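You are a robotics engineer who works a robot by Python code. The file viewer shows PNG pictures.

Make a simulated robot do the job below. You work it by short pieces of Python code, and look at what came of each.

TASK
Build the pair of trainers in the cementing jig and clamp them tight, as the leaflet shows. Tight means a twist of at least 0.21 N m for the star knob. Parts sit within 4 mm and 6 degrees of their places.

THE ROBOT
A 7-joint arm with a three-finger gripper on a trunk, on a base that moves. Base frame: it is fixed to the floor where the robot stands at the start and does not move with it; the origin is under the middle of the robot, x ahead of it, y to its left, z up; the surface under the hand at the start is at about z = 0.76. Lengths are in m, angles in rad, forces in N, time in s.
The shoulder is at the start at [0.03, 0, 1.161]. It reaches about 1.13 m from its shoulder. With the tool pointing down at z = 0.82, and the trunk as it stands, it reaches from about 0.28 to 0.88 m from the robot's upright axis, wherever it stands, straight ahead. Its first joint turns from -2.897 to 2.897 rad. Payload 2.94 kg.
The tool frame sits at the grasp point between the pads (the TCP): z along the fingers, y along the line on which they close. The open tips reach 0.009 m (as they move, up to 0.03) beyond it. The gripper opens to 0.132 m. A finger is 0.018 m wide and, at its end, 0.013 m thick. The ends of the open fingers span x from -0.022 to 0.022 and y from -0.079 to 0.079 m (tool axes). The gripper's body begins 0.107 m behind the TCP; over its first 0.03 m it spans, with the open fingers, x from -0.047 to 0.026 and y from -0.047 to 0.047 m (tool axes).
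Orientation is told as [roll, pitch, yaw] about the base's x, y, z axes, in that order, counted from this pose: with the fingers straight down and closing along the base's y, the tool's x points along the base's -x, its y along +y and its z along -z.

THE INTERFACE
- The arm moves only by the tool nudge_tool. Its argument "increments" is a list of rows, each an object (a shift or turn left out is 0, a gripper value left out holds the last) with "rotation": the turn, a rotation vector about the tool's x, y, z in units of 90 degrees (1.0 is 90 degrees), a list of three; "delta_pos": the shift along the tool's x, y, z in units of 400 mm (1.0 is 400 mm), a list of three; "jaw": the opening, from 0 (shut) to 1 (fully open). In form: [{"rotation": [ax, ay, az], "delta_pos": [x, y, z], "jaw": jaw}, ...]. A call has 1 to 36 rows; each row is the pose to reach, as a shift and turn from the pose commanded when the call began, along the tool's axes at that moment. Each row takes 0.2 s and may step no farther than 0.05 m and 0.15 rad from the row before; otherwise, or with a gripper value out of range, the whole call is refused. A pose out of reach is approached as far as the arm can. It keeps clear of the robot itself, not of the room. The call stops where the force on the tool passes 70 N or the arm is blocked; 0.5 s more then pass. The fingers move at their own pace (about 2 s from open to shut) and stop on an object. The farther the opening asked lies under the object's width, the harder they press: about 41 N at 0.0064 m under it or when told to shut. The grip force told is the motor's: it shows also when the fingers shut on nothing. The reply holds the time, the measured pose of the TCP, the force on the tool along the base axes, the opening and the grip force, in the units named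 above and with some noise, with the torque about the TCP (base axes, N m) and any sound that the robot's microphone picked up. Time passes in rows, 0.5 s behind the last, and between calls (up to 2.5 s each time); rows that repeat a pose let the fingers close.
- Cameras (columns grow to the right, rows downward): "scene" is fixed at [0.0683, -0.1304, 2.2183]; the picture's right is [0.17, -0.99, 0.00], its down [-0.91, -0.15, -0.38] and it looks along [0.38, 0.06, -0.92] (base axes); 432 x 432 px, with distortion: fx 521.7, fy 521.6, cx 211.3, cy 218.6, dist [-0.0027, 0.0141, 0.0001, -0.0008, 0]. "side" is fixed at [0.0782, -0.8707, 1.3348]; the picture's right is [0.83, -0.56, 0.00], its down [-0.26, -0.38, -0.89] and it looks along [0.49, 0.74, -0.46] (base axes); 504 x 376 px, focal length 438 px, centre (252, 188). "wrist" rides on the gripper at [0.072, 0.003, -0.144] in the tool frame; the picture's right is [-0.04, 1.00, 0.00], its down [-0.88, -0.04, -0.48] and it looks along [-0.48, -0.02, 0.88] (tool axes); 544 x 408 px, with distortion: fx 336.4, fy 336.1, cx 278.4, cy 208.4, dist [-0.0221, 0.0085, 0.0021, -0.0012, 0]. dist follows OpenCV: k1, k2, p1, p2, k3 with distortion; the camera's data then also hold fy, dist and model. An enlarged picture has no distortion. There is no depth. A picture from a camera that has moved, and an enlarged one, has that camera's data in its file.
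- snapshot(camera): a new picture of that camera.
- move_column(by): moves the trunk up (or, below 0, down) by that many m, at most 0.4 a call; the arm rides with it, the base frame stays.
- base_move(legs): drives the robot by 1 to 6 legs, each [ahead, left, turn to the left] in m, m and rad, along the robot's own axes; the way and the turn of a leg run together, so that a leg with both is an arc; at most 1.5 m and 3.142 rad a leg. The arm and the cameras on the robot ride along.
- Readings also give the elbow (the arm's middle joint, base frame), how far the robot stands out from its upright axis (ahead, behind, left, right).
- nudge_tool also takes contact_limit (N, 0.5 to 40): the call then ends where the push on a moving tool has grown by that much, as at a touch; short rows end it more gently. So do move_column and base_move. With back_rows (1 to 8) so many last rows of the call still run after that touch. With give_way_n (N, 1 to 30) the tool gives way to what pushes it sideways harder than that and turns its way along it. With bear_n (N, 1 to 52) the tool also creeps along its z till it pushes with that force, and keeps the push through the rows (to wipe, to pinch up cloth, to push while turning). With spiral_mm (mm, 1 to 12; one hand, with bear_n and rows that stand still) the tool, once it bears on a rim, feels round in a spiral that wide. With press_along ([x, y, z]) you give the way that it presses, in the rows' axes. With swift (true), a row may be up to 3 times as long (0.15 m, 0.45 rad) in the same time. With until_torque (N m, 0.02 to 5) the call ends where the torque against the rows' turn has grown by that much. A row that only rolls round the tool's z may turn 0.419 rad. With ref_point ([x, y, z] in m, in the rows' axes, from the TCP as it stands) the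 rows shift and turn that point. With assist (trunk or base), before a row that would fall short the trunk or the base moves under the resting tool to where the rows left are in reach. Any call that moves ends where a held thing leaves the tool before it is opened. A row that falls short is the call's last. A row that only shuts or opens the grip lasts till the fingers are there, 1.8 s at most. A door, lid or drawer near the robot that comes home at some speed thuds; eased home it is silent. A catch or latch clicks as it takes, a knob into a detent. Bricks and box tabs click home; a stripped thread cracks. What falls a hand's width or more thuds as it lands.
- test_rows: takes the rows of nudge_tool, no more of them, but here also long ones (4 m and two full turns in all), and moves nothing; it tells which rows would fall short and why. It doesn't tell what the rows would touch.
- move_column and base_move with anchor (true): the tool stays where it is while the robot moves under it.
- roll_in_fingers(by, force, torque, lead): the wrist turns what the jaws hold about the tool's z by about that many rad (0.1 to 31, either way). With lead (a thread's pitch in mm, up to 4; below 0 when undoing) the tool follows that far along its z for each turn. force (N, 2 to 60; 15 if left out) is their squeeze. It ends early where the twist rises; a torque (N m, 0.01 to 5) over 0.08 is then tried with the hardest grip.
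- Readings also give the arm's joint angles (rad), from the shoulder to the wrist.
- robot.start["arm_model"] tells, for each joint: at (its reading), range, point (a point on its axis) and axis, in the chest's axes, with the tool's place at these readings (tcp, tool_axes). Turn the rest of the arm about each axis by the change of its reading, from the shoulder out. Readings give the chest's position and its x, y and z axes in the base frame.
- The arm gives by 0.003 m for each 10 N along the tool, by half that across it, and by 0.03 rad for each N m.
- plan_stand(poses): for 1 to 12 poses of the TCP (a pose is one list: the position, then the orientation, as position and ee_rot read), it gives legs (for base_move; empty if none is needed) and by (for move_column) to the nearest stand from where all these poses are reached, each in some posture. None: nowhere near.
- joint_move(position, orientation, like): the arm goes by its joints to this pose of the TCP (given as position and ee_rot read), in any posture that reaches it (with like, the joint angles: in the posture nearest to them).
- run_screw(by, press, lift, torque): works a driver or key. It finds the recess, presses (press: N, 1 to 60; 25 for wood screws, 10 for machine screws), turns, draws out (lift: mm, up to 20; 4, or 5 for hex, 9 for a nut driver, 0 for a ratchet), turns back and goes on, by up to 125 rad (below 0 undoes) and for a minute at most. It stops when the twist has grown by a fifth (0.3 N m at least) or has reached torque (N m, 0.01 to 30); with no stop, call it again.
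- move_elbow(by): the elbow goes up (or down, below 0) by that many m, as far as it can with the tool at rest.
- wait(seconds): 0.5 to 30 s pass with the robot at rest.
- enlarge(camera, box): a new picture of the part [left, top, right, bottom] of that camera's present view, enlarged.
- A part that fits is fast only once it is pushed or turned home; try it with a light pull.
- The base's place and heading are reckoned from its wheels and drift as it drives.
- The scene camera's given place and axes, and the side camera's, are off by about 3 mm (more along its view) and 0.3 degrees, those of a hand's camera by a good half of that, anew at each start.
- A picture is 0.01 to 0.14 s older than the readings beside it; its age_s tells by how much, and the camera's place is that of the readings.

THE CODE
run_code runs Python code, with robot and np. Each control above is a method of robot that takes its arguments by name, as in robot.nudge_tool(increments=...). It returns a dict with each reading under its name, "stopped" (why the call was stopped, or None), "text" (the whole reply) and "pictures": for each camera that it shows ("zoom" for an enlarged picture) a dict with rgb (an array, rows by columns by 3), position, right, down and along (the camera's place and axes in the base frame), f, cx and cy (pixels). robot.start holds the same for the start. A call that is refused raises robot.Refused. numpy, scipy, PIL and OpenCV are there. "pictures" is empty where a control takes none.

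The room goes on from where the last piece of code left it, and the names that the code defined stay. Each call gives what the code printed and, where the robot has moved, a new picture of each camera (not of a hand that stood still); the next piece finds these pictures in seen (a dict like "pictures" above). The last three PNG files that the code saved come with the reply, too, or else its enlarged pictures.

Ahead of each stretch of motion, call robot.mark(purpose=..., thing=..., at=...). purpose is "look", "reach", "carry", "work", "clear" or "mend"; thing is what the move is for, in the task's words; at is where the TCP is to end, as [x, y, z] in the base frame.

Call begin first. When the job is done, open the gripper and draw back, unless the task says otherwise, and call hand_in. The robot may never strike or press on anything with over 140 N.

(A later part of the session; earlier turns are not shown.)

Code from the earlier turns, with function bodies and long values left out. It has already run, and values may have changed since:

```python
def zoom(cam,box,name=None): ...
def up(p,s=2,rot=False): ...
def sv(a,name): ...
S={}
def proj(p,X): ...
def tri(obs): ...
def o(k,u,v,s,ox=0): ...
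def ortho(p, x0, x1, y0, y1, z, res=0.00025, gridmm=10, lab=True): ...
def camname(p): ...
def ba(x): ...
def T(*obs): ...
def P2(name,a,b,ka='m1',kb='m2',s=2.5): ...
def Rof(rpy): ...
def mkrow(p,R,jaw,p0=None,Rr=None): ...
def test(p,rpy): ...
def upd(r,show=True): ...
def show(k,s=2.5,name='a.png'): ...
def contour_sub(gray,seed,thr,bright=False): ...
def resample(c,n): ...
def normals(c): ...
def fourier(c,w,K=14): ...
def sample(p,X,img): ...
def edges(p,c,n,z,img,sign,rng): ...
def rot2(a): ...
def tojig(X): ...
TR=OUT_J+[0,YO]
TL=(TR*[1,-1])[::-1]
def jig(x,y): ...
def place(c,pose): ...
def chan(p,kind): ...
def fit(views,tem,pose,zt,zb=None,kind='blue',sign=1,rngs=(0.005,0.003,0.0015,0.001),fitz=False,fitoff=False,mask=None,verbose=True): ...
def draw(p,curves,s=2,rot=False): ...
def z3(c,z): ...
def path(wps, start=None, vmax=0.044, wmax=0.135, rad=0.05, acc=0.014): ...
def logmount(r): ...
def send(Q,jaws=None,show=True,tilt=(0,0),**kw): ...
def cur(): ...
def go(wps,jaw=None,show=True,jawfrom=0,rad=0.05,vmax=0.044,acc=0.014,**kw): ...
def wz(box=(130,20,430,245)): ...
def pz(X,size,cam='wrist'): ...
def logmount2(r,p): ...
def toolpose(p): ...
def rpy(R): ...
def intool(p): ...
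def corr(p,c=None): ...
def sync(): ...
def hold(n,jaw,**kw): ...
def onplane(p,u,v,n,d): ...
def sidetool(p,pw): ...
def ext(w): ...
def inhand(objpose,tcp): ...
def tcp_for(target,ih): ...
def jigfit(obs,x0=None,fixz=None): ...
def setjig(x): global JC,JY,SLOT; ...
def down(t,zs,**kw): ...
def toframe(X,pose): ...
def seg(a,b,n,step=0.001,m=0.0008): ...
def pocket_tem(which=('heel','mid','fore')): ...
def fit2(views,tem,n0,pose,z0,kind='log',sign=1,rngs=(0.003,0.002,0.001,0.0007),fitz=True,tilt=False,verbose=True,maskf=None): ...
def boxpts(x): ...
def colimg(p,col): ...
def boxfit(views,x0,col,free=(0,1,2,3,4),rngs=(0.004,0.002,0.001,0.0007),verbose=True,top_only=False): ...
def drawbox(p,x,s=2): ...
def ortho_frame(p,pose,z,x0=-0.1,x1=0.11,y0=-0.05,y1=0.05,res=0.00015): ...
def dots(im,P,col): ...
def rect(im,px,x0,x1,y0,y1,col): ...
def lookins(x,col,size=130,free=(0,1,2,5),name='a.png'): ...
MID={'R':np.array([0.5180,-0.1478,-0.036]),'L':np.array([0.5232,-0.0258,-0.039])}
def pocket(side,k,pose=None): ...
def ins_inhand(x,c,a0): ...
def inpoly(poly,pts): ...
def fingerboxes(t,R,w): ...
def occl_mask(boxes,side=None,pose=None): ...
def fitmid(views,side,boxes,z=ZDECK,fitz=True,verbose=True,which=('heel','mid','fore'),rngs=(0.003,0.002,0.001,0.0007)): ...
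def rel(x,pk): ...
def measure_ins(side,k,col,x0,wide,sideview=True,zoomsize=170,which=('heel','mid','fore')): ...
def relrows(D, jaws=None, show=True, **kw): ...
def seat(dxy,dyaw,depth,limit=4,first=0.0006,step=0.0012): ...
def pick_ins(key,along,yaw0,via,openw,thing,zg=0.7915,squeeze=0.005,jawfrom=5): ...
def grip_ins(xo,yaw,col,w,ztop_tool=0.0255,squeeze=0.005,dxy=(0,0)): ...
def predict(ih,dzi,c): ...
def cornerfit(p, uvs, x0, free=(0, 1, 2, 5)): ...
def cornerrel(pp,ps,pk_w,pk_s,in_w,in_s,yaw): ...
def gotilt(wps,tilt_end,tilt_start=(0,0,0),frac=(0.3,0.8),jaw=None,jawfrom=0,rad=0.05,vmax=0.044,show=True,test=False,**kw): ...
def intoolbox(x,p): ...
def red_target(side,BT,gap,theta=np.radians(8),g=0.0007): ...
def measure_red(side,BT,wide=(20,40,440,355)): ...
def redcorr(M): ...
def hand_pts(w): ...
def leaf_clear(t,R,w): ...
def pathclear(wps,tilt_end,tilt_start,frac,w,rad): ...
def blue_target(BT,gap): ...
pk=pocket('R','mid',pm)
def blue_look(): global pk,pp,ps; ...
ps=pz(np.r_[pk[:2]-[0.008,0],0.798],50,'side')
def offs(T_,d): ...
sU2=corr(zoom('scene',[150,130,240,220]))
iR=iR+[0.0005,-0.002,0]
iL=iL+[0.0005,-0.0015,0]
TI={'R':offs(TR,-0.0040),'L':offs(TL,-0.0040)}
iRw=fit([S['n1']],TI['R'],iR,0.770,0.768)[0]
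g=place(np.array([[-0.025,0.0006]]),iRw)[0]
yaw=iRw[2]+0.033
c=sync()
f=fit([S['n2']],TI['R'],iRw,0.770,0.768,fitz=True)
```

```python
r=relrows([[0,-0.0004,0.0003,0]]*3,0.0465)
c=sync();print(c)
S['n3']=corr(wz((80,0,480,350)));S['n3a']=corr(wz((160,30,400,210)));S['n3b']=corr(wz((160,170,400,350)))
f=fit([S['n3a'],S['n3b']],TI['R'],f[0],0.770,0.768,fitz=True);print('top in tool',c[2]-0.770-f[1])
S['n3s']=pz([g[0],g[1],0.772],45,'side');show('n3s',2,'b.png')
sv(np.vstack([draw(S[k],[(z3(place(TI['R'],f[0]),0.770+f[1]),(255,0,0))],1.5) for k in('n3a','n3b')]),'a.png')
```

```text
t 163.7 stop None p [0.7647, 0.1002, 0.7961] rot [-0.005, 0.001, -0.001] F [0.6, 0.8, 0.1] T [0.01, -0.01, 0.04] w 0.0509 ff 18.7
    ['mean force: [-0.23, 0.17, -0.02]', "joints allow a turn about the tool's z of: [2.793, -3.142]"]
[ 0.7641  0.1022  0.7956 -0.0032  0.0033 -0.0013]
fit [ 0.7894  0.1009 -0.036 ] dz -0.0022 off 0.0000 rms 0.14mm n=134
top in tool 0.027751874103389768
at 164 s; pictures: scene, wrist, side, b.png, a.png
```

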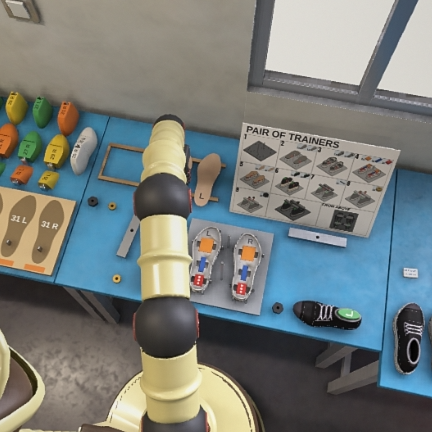

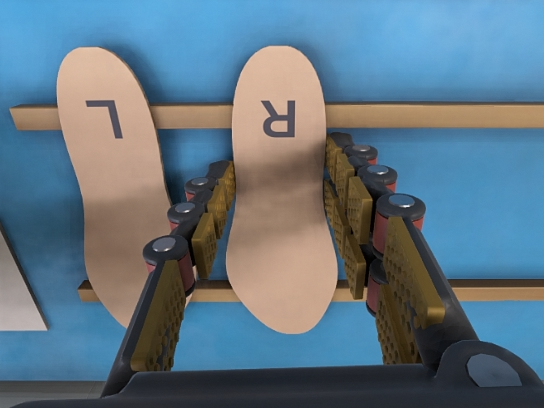

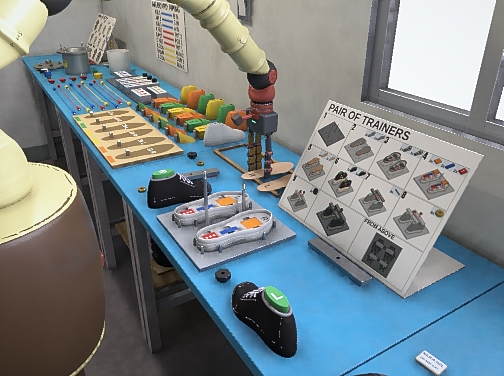

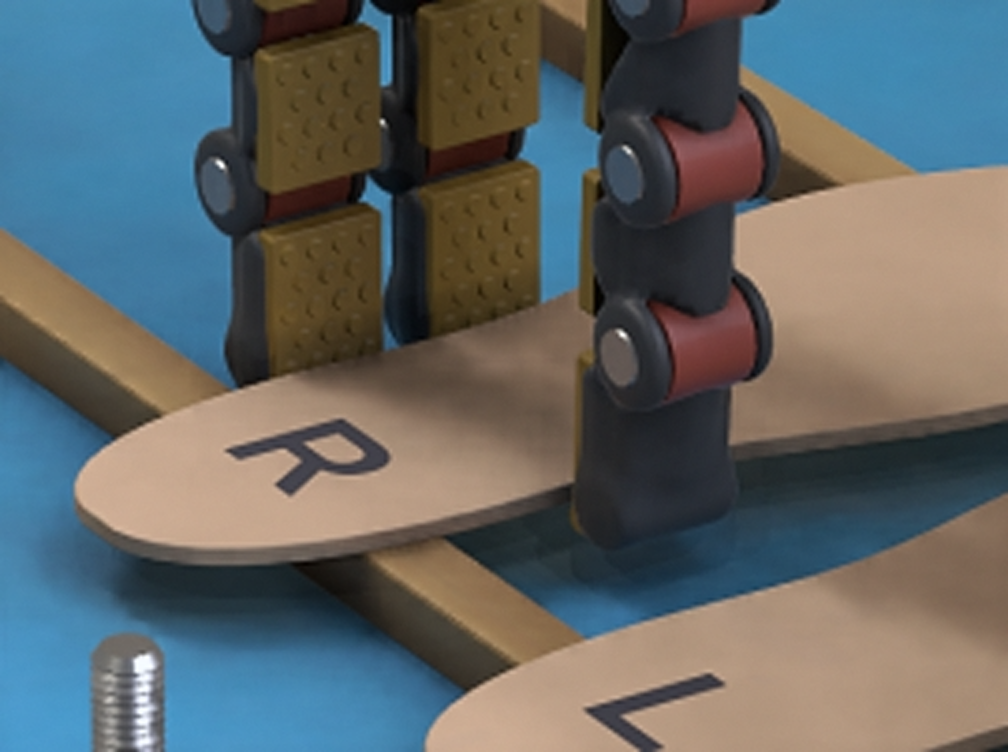

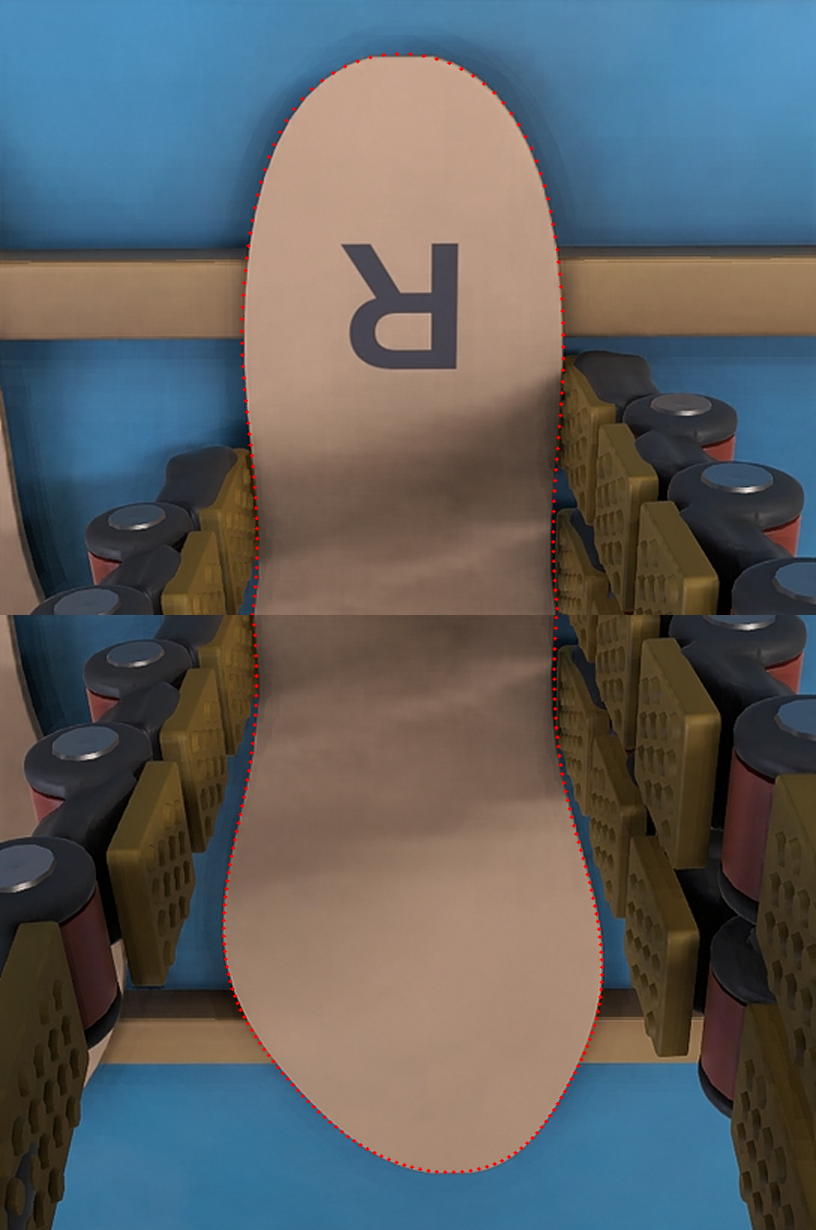

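```python
fi=fit([S['n3a'],S['n3b']],TI['R'],f[0],c[2]-0.0255,c[2]-0.028,fitoff=True)
ih=inhand(fi[0],c);ioff=fi[2];t=tcp_for(MID['R'],ih);print(ih,t)
robot.mark(purpose='carry',thing='right insole',at=[t[0],t[1],0.832])
r=go([(c[0],c[1],0.88,c[-1]),(0.55,-0.02,0.99,t[2]),(t[0],t[1],0.99,t[2]),(t[0],t[1],0.837,t[2])],rad=[0.05,0.06,0.035])
c=sync();print(c)
def insole_views():
    S['n4a']=corr(wz((180,10,380,160)));S['n4b']=corr(wz((180,210,380,360)));S['n4']=corr(wz((80,0,480,380)))
    sv(np.vstack([up(S[k],2) for k in('n4a','n4b')]),'a.png')
insole_views();S['n4s']=pz([t[0]+0.025,t[1],0.80],100,'side');show('n4s',2.5,'b.png')
```

```text
fit [ 0.7879  0.1008 -0.0376] dz 0.0000 off -0.0005 rms 0.11mm n=101
[ 0.0238 -0.0013 -0.0362] [ 0.4939 -0.1465  0.0002]
t 167.5 stop None p [0.493, -0.1479, 0.8353] rot [0.004, 0.0, -0.004] F [-0.2, -0.5, -0.5] T [-0.01, 0.01, 0.01] w 0.0509 ff 19.4
    ["joints allow a turn about the tool's z of: [3.142, -2.793]"]
[ 0.4911 -0.1472  0.8365  0.0054  0.0021 -0.0031]
at 168 s; pictures: scene, wrist, side, a.png, b.png
```

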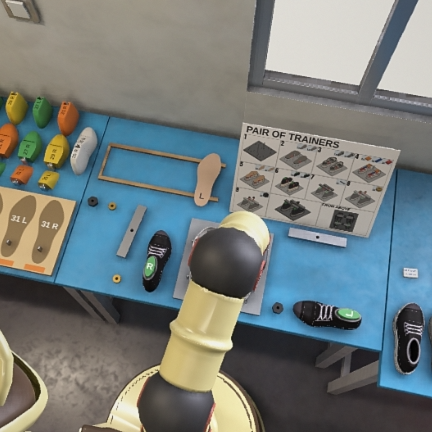

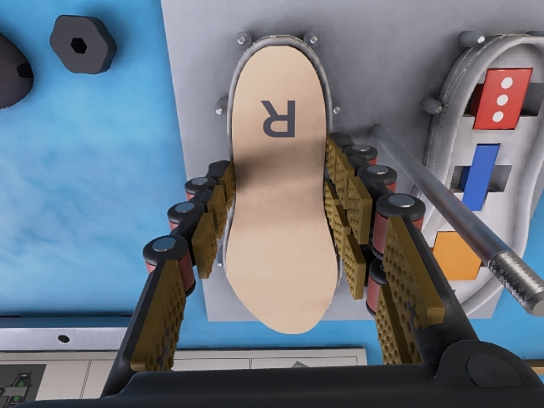

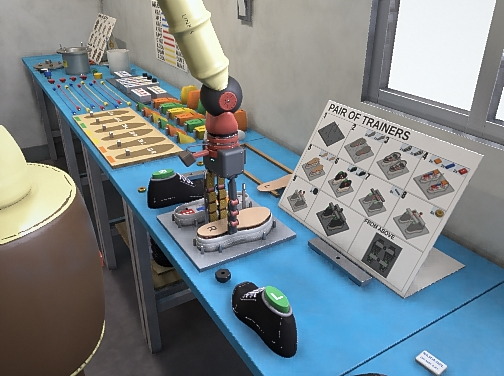

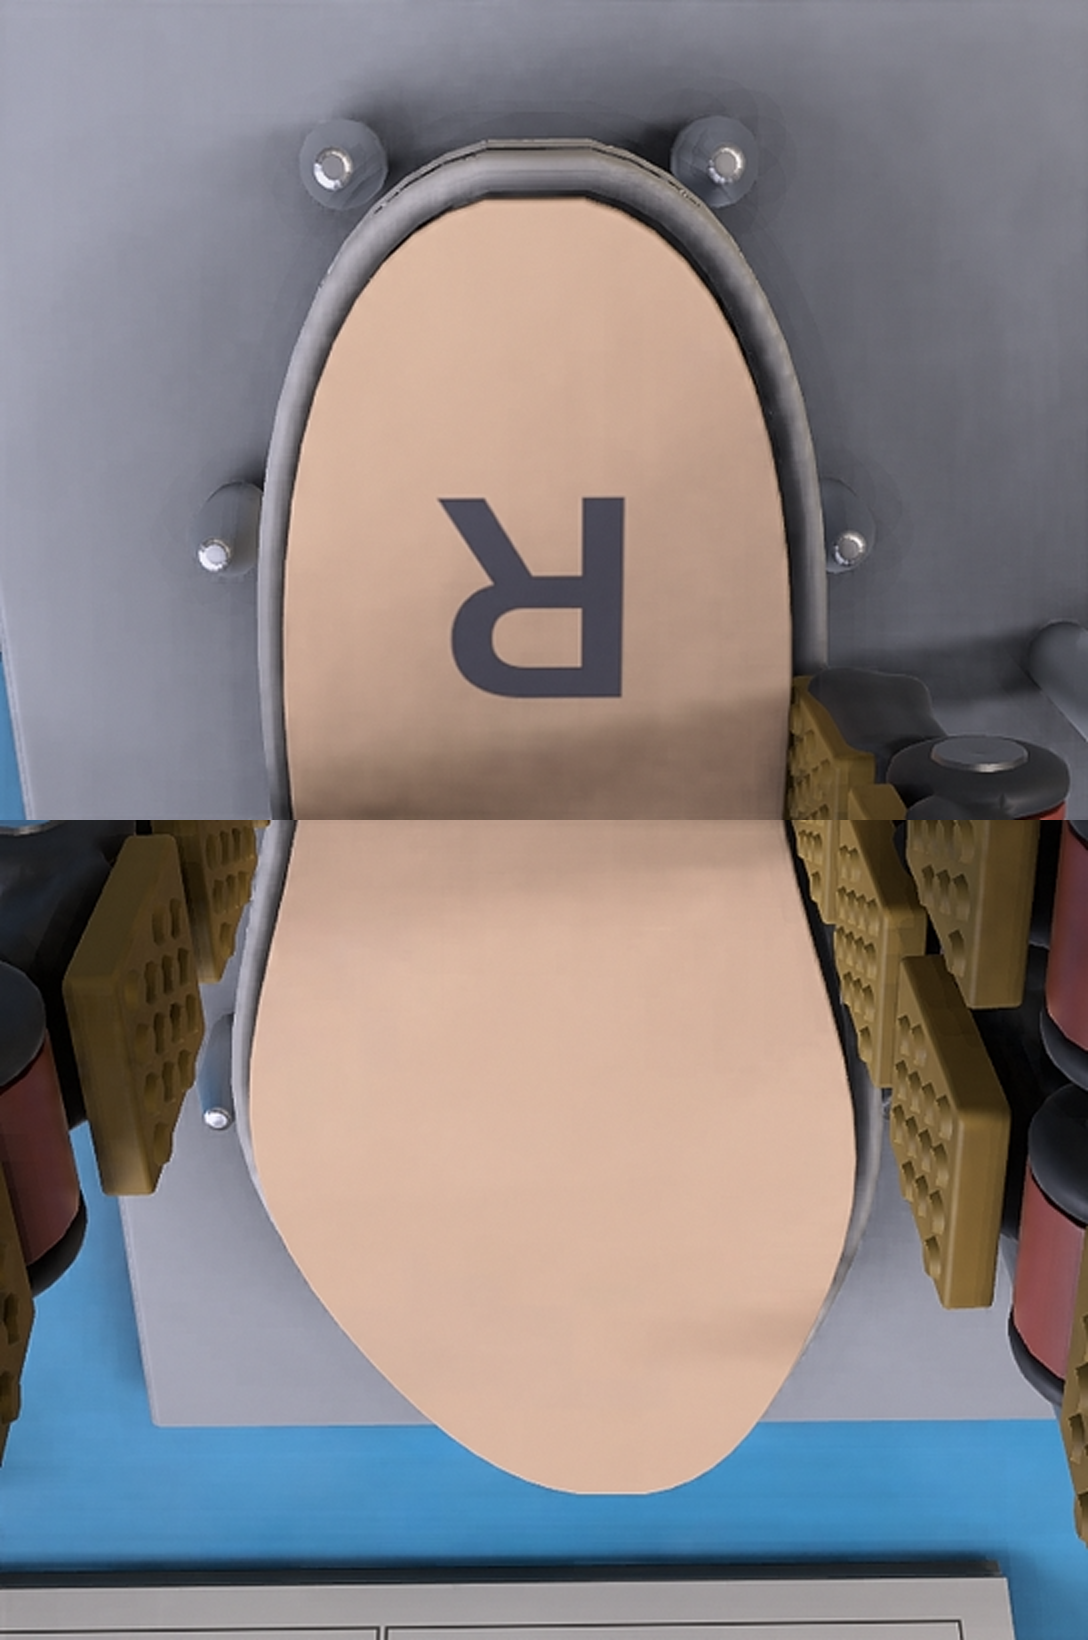

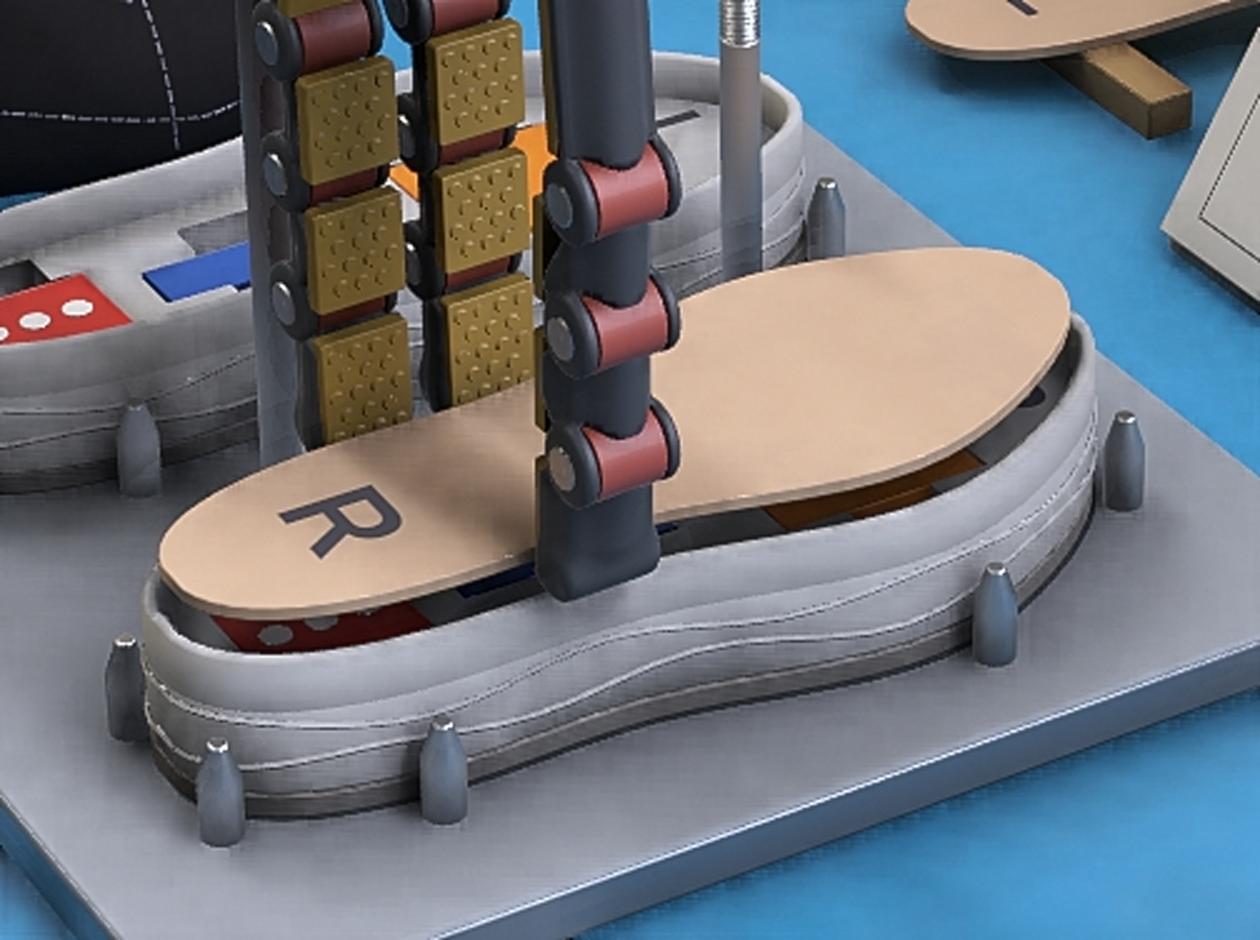

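```python
r=seat([0.0002,0.0003],0,0.0075,limit=3)
c=sync();print(c);insole_views();S['n4s']=pz([t[0]+0.025,t[1],0.80],100,'side');show('n4s',2,'b.png')
```

```text
t 169.0 stop stopped in row 5: the force on the tool changed by as much as was asked; the commanded pose now lies on the row's line, as far along as the tool got p [0.4938, -0.1469, 0.8349] rot [0.004, 0.0, -0.004] F [-0.1, -0.2, 0.0] T [-0.02, 0.03, -0.03] w 0.0503 ff 18.8
    ["joints allow a turn about the tool's z of: [3.142, -2.793]", "stopped in row 5: the force on the tool changed by as much as was asked; the commanded pose now lies on the row's line, as far along as the tool got"]
[ 0.4921 -0.147   0.835   0.0053  0.001  -0.0052]
at 169 s; pictures: scene, wrist, side, a.png, b.png
```

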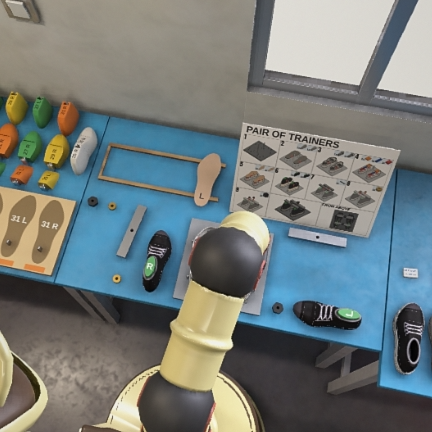

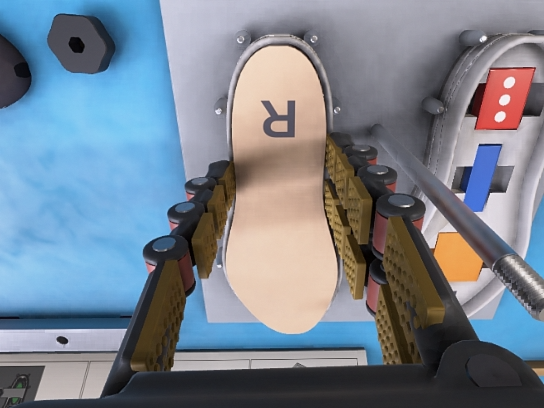

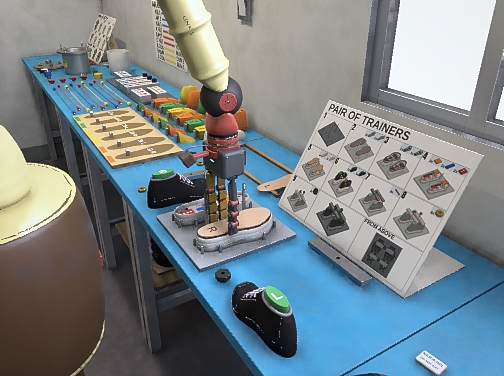

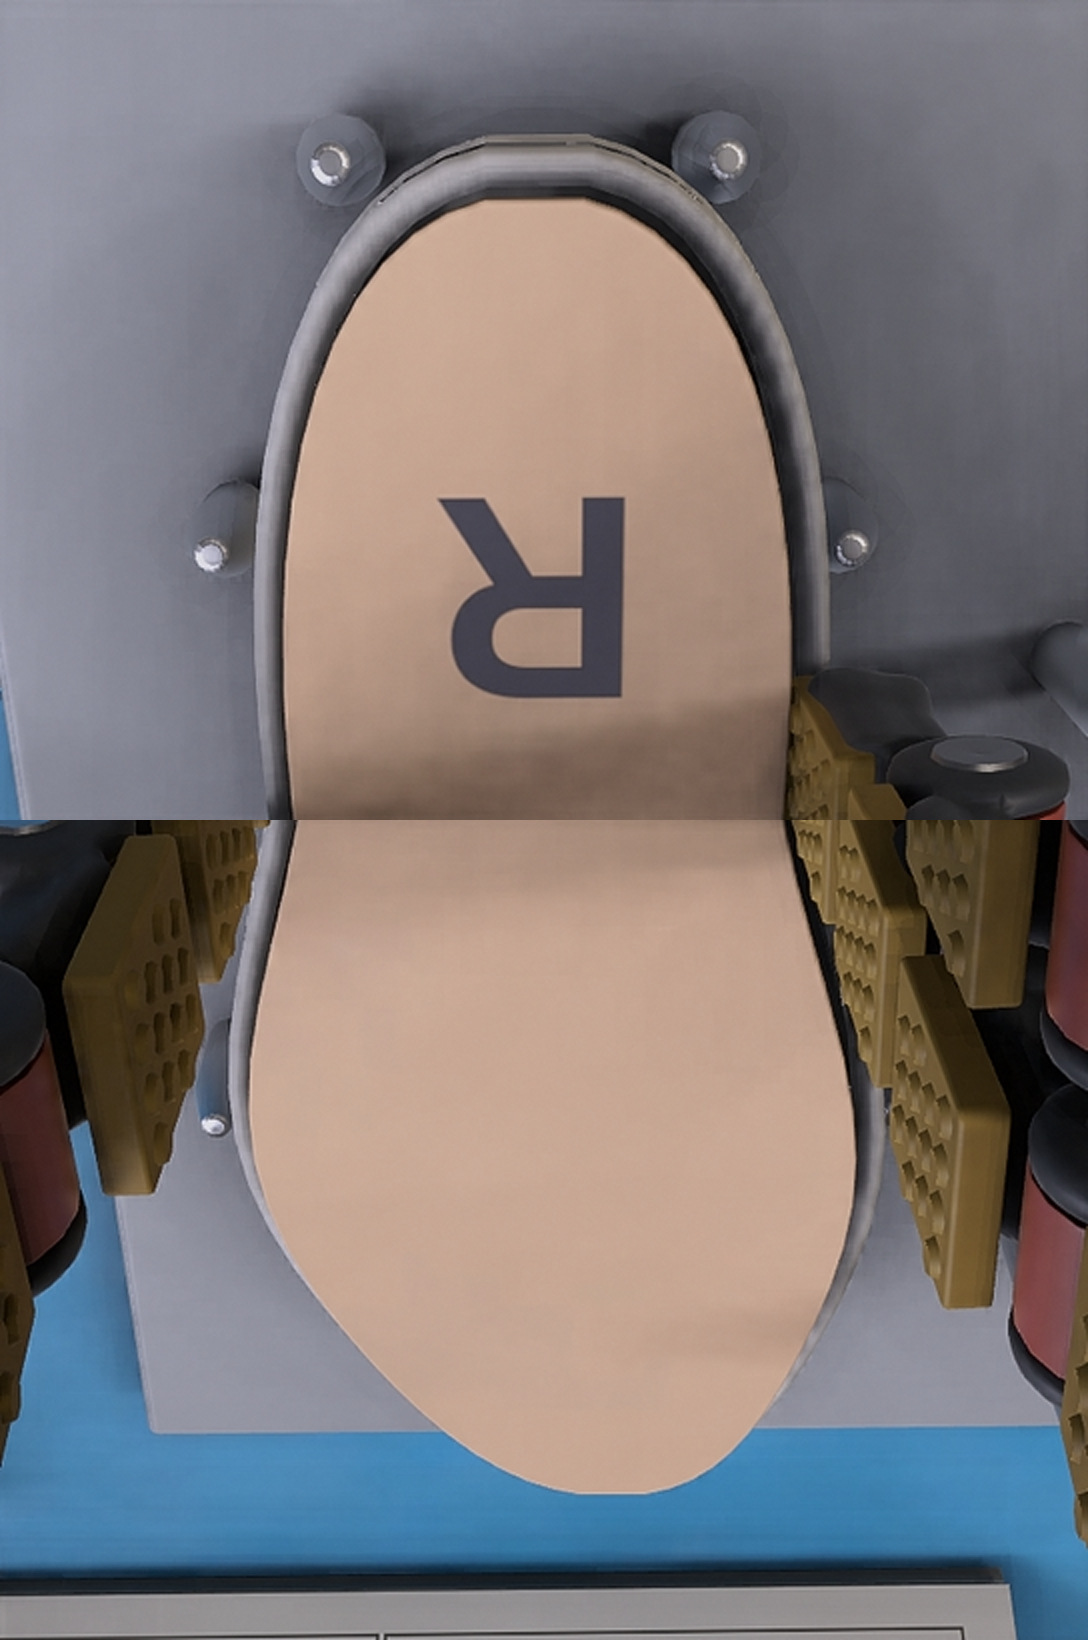

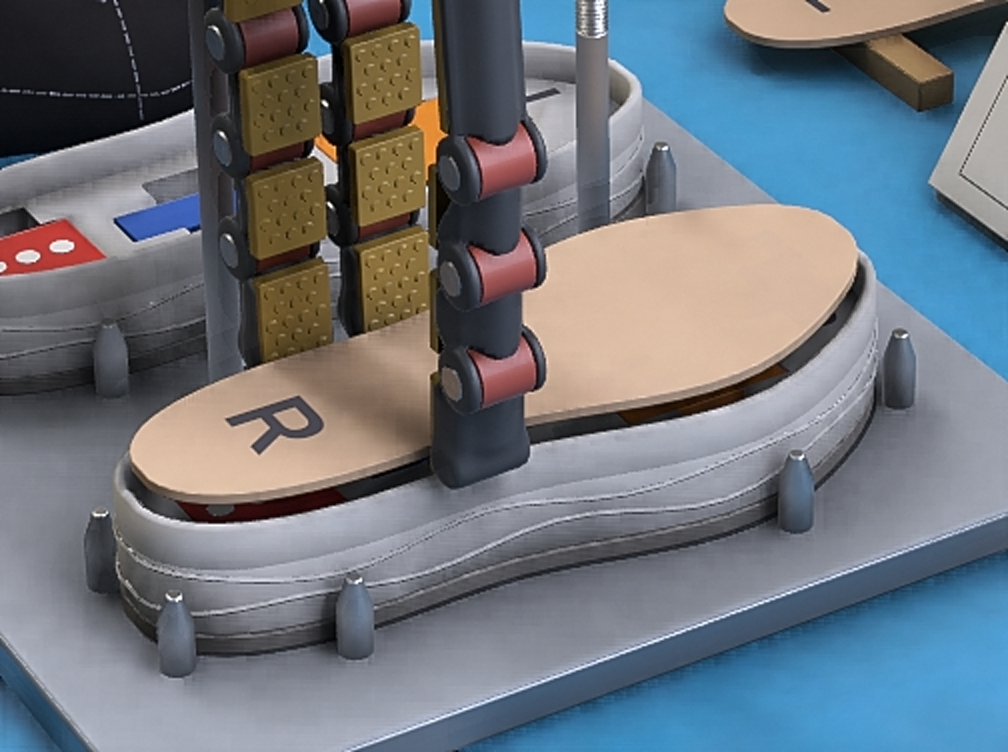

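```python
robot.mark(purpose='clear',thing='right insole',at=[c[0],c[1],0.97])
r=relrows([[0,0.0002,0,0]]*2,0.058)
insole_views();S['n4s']=pz([t[0]+0.025,t[1],0.80],100,'side');show('n4s',2,'b.png')
```

```text
t 170.3 stop None p [0.4936, -0.1474, 0.8345] rot [0.004, 0.002, -0.004] F [-0.9, -0.4, 0.9] T [0.0, 0.03, 0.01] w 0.0577 ff 0.1
    ["joints allow a turn about the tool's z of: [3.142, -2.793]"]
at 170 s; pictures: scene, wrist, side, a.png, b.png
```

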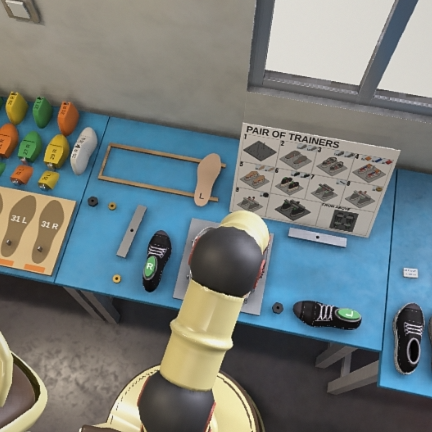

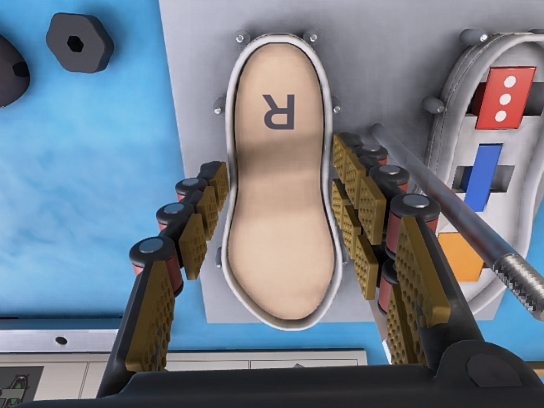

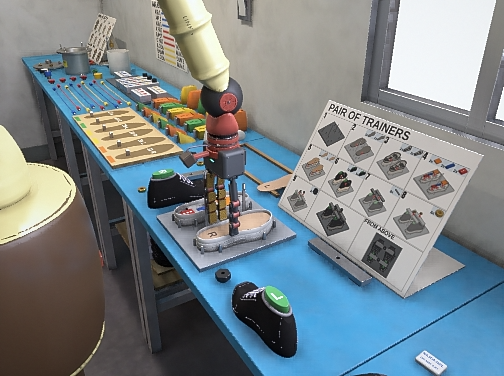

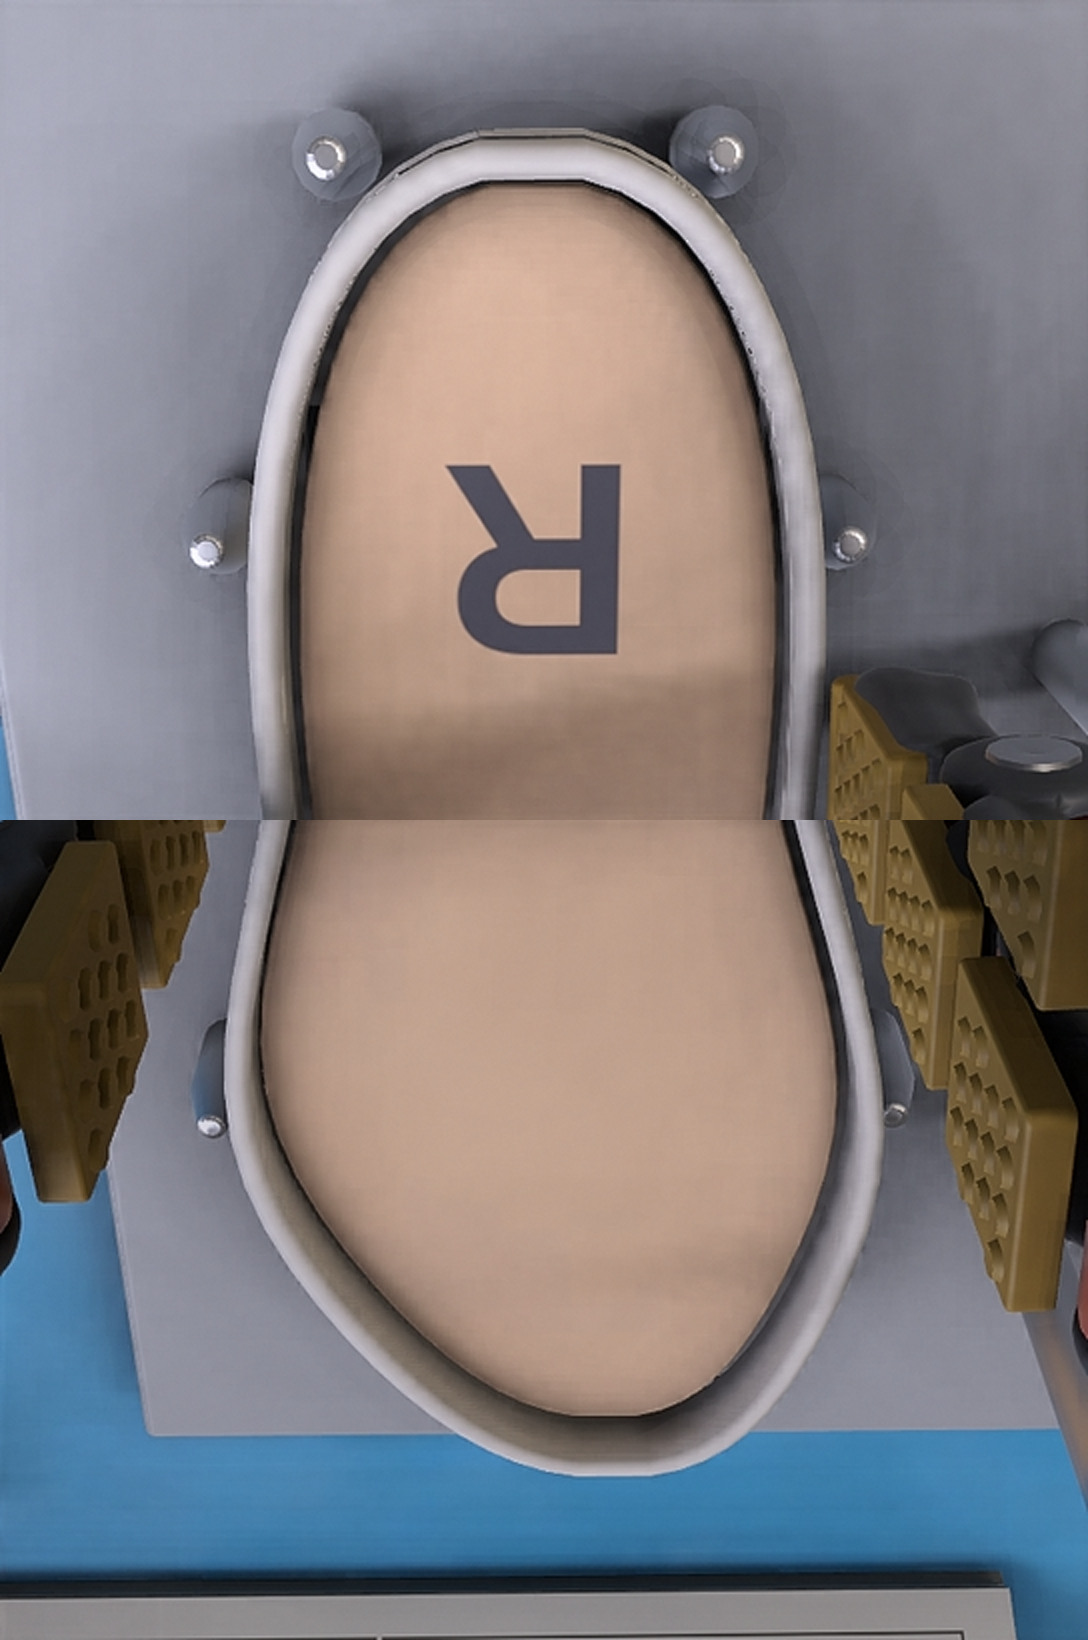

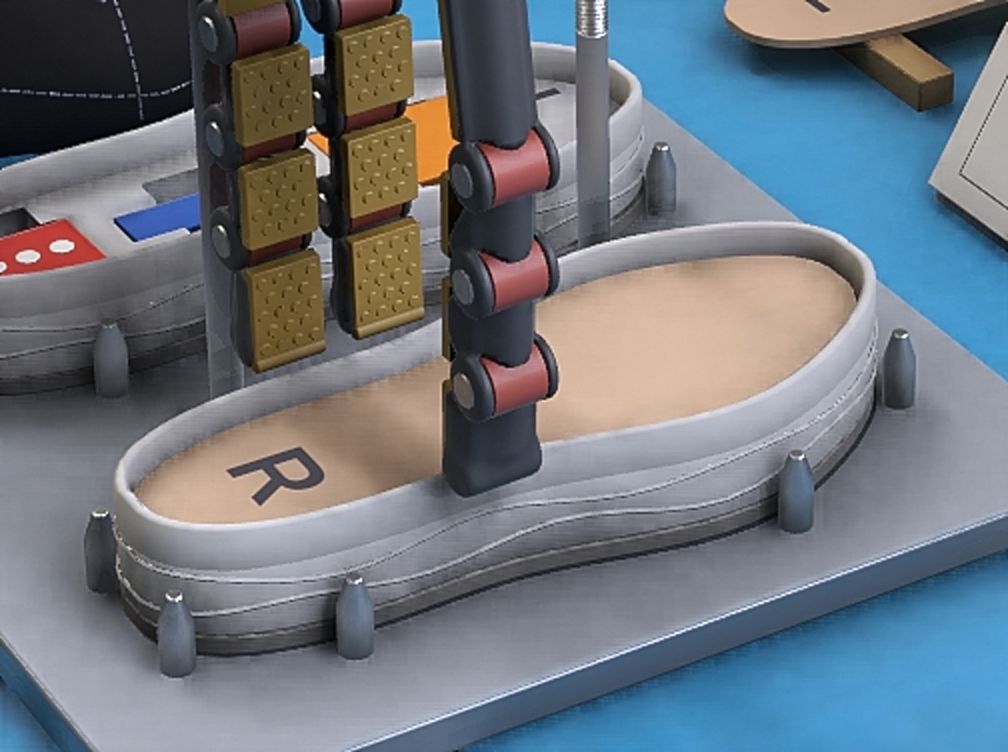

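```python
TI={'R':offs(TR,-0.0045),'L':offs(TL,-0.0045)}
iLw=fit([S['n1']],TI['L'],iL+[0,-0.001,0],0.770,0.768)[0]
g=place(np.array([[-0.025,0.0006]]),iLw)[0];yaw=iL[2]+0.035
c=sync();wps=[(c[0],c[1],0.985,c[-1]),(0.56,-0.02,0.985,yaw),(g[0],g[1],0.89,yaw),(g[0],g[1],0.812,yaw)]
cl=pathclear(wps,(0,0,0),(0,0,0),(0,1),0.06,[0.03,0.08,0.05]);print(cl);assert min(cl)>20
robot.mark(purpose='reach',thing='left insole',at=[g[0],g[1],0.797])
r=go(wps,rad=[0.03,0.08,0.05])
print(sync())
S['n5']=corr(wz((80,0,480,330)))
iLw=fit([S['n5']],TI['L'],iLw,0.770,0.768)[0];g=place(np.array([[-0.025,0.0006]]),iLw)[0];yaw=iLw[2]+0.035
r=go([(g[0],g[1],0.7962,yaw)])
c=sync();print(c)
S['n2']=corr(wz((80,0,480,350)));f=fit([S['n2']],TI['L'],iLw,0.770,0.768,fitz=True);print('top in tool',c[2]-0.770-f[1])
S['n2s']=pz([g[0]-0.01,g[1],0.772],45,'side');show('n2s',2,'b.png')
```

```text
fit [ 0.7832  0.0117 -0.0465] dz 0.0000 off 0.0000 rms 0.12mm n=72
[183, 194, 214, 235, 237, 221, 204, 175, 136, 97, 62, 39, 39, 38, 37, 37]
t 173.9 stop None p [0.7596, 0.0138, 0.8119] rot [-0.004, -0.006, -0.005] F [1.2, -0.3, 0.7] T [0.01, 0.01, 0.01] w 0.0577 ff 0.0
    ["joints allow a turn about the tool's z of: [2.793, -2.967]"]
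[ 0.7588  0.0154  0.8122 -0.0026 -0.0048 -0.0043]
fit [ 0.7846  0.0144 -0.0342] dz 0.0000 off 0.0000 rms 0.12mm n=83
t 174.7 stop None p [0.7594, 0.0144, 0.7955] rot [0.002, -0.003, -0.003] F [0.0, 0.4, -1.3] T [-0.01, 0.02, 0.0] w 0.0577 ff 0.0
    ["joints allow a turn about the tool's z of: [2.793, -2.967]"]
[ 0.7594  0.014   0.7947  0.004  -0.0008 -0.0041]
fit [ 0.7836  0.0123 -0.0338] dz -0.0006 off 0.0000 rms 0.11mm n=92
top in tool 0.025355181711874196
at 175 s; pictures: scene, wrist, side, b.png
```

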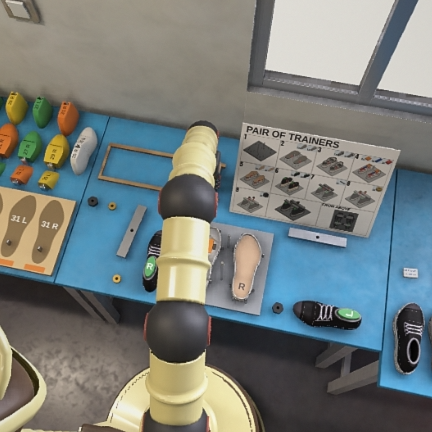

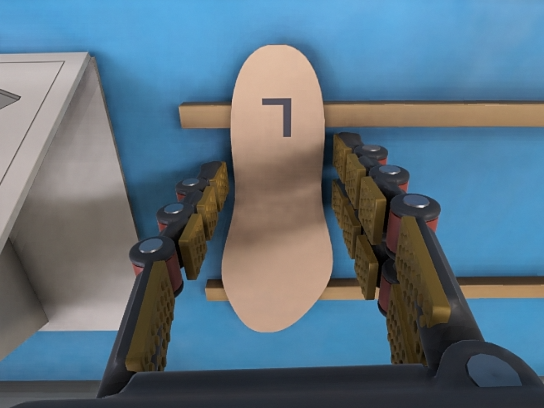

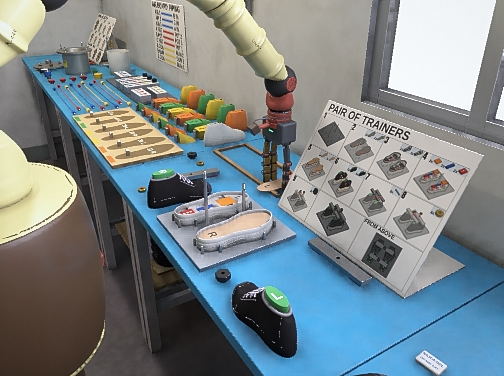

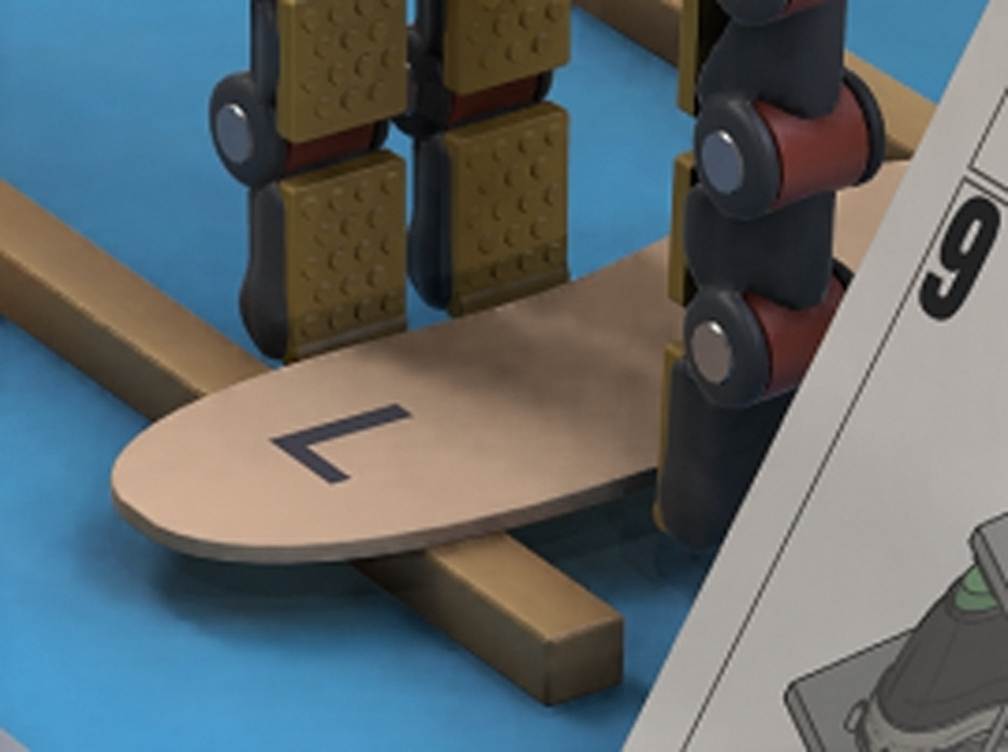

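```python
r=relrows([[0,-0.0004,0.0003,0]]*3,0.0465)
c=sync();assert 0.049<r['grip_width']<0.053
S['n3a']=corr(wz((160,30,400,210)));S['n3b']=corr(wz((160,170,400,350)))
fi=fit([S['n3a'],S['n3b']],TI['L'],f[0],c[2]-0.0258,c[2]-0.0283,fitoff=True)
ih=inhand(fi[0],c);t=tcp_for(MID['L'],ih);print(ih,t)
robot.mark(purpose='carry',thing='left insole',at=[t[0],t[1],0.834])
r=go([(c[0],c[1],0.865,c[-1]),(0.58,0.0,0.875,t[2]),(t[0],t[1],0.875,t[2]),(t[0],t[1],0.838,t[2])],rad=[0.04,0.05,0.03])
c=sync();print(c);insole_views();S['n4s']=pz([t[0]+0.025,t[1],0.80],100,'side');show('n4s',2,'b.png')
```

```text
t 176.0 stop None p [0.7607, 0.0137, 0.7962] rot [0.0, -0.001, 0.0] F [-0.6, 0.2, 0.0] T [0.04, -0.04, 0.02] w 0.0508 ff 19.1
    ['mean force: [0.5, -0.13, -0.09]', "joints allow a turn about the tool's z of: [2.793, -2.967]"]
fit [ 0.7812  0.013  -0.0408] dz 0.0000 off 0.0000 rms 0.12mm n=133
[ 0.0221 -0.0013 -0.0425] [ 0.501  -0.0244  0.0065]
t 178.7 stop None p [0.5016, -0.0257, 0.8372] rot [0.001, 0.002, 0.005] F [-0.9, 0.3, 0.0] T [0.01, 0.02, -0.01] w 0.0508 ff 18.9
    ["joints allow a turn about the tool's z of: [2.793, -2.967]"]
[ 0.5006 -0.0248  0.8381  0.0011  0.0025  0.0046]
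at 179 s; pictures: scene, wrist, side, a.png, b.png
```

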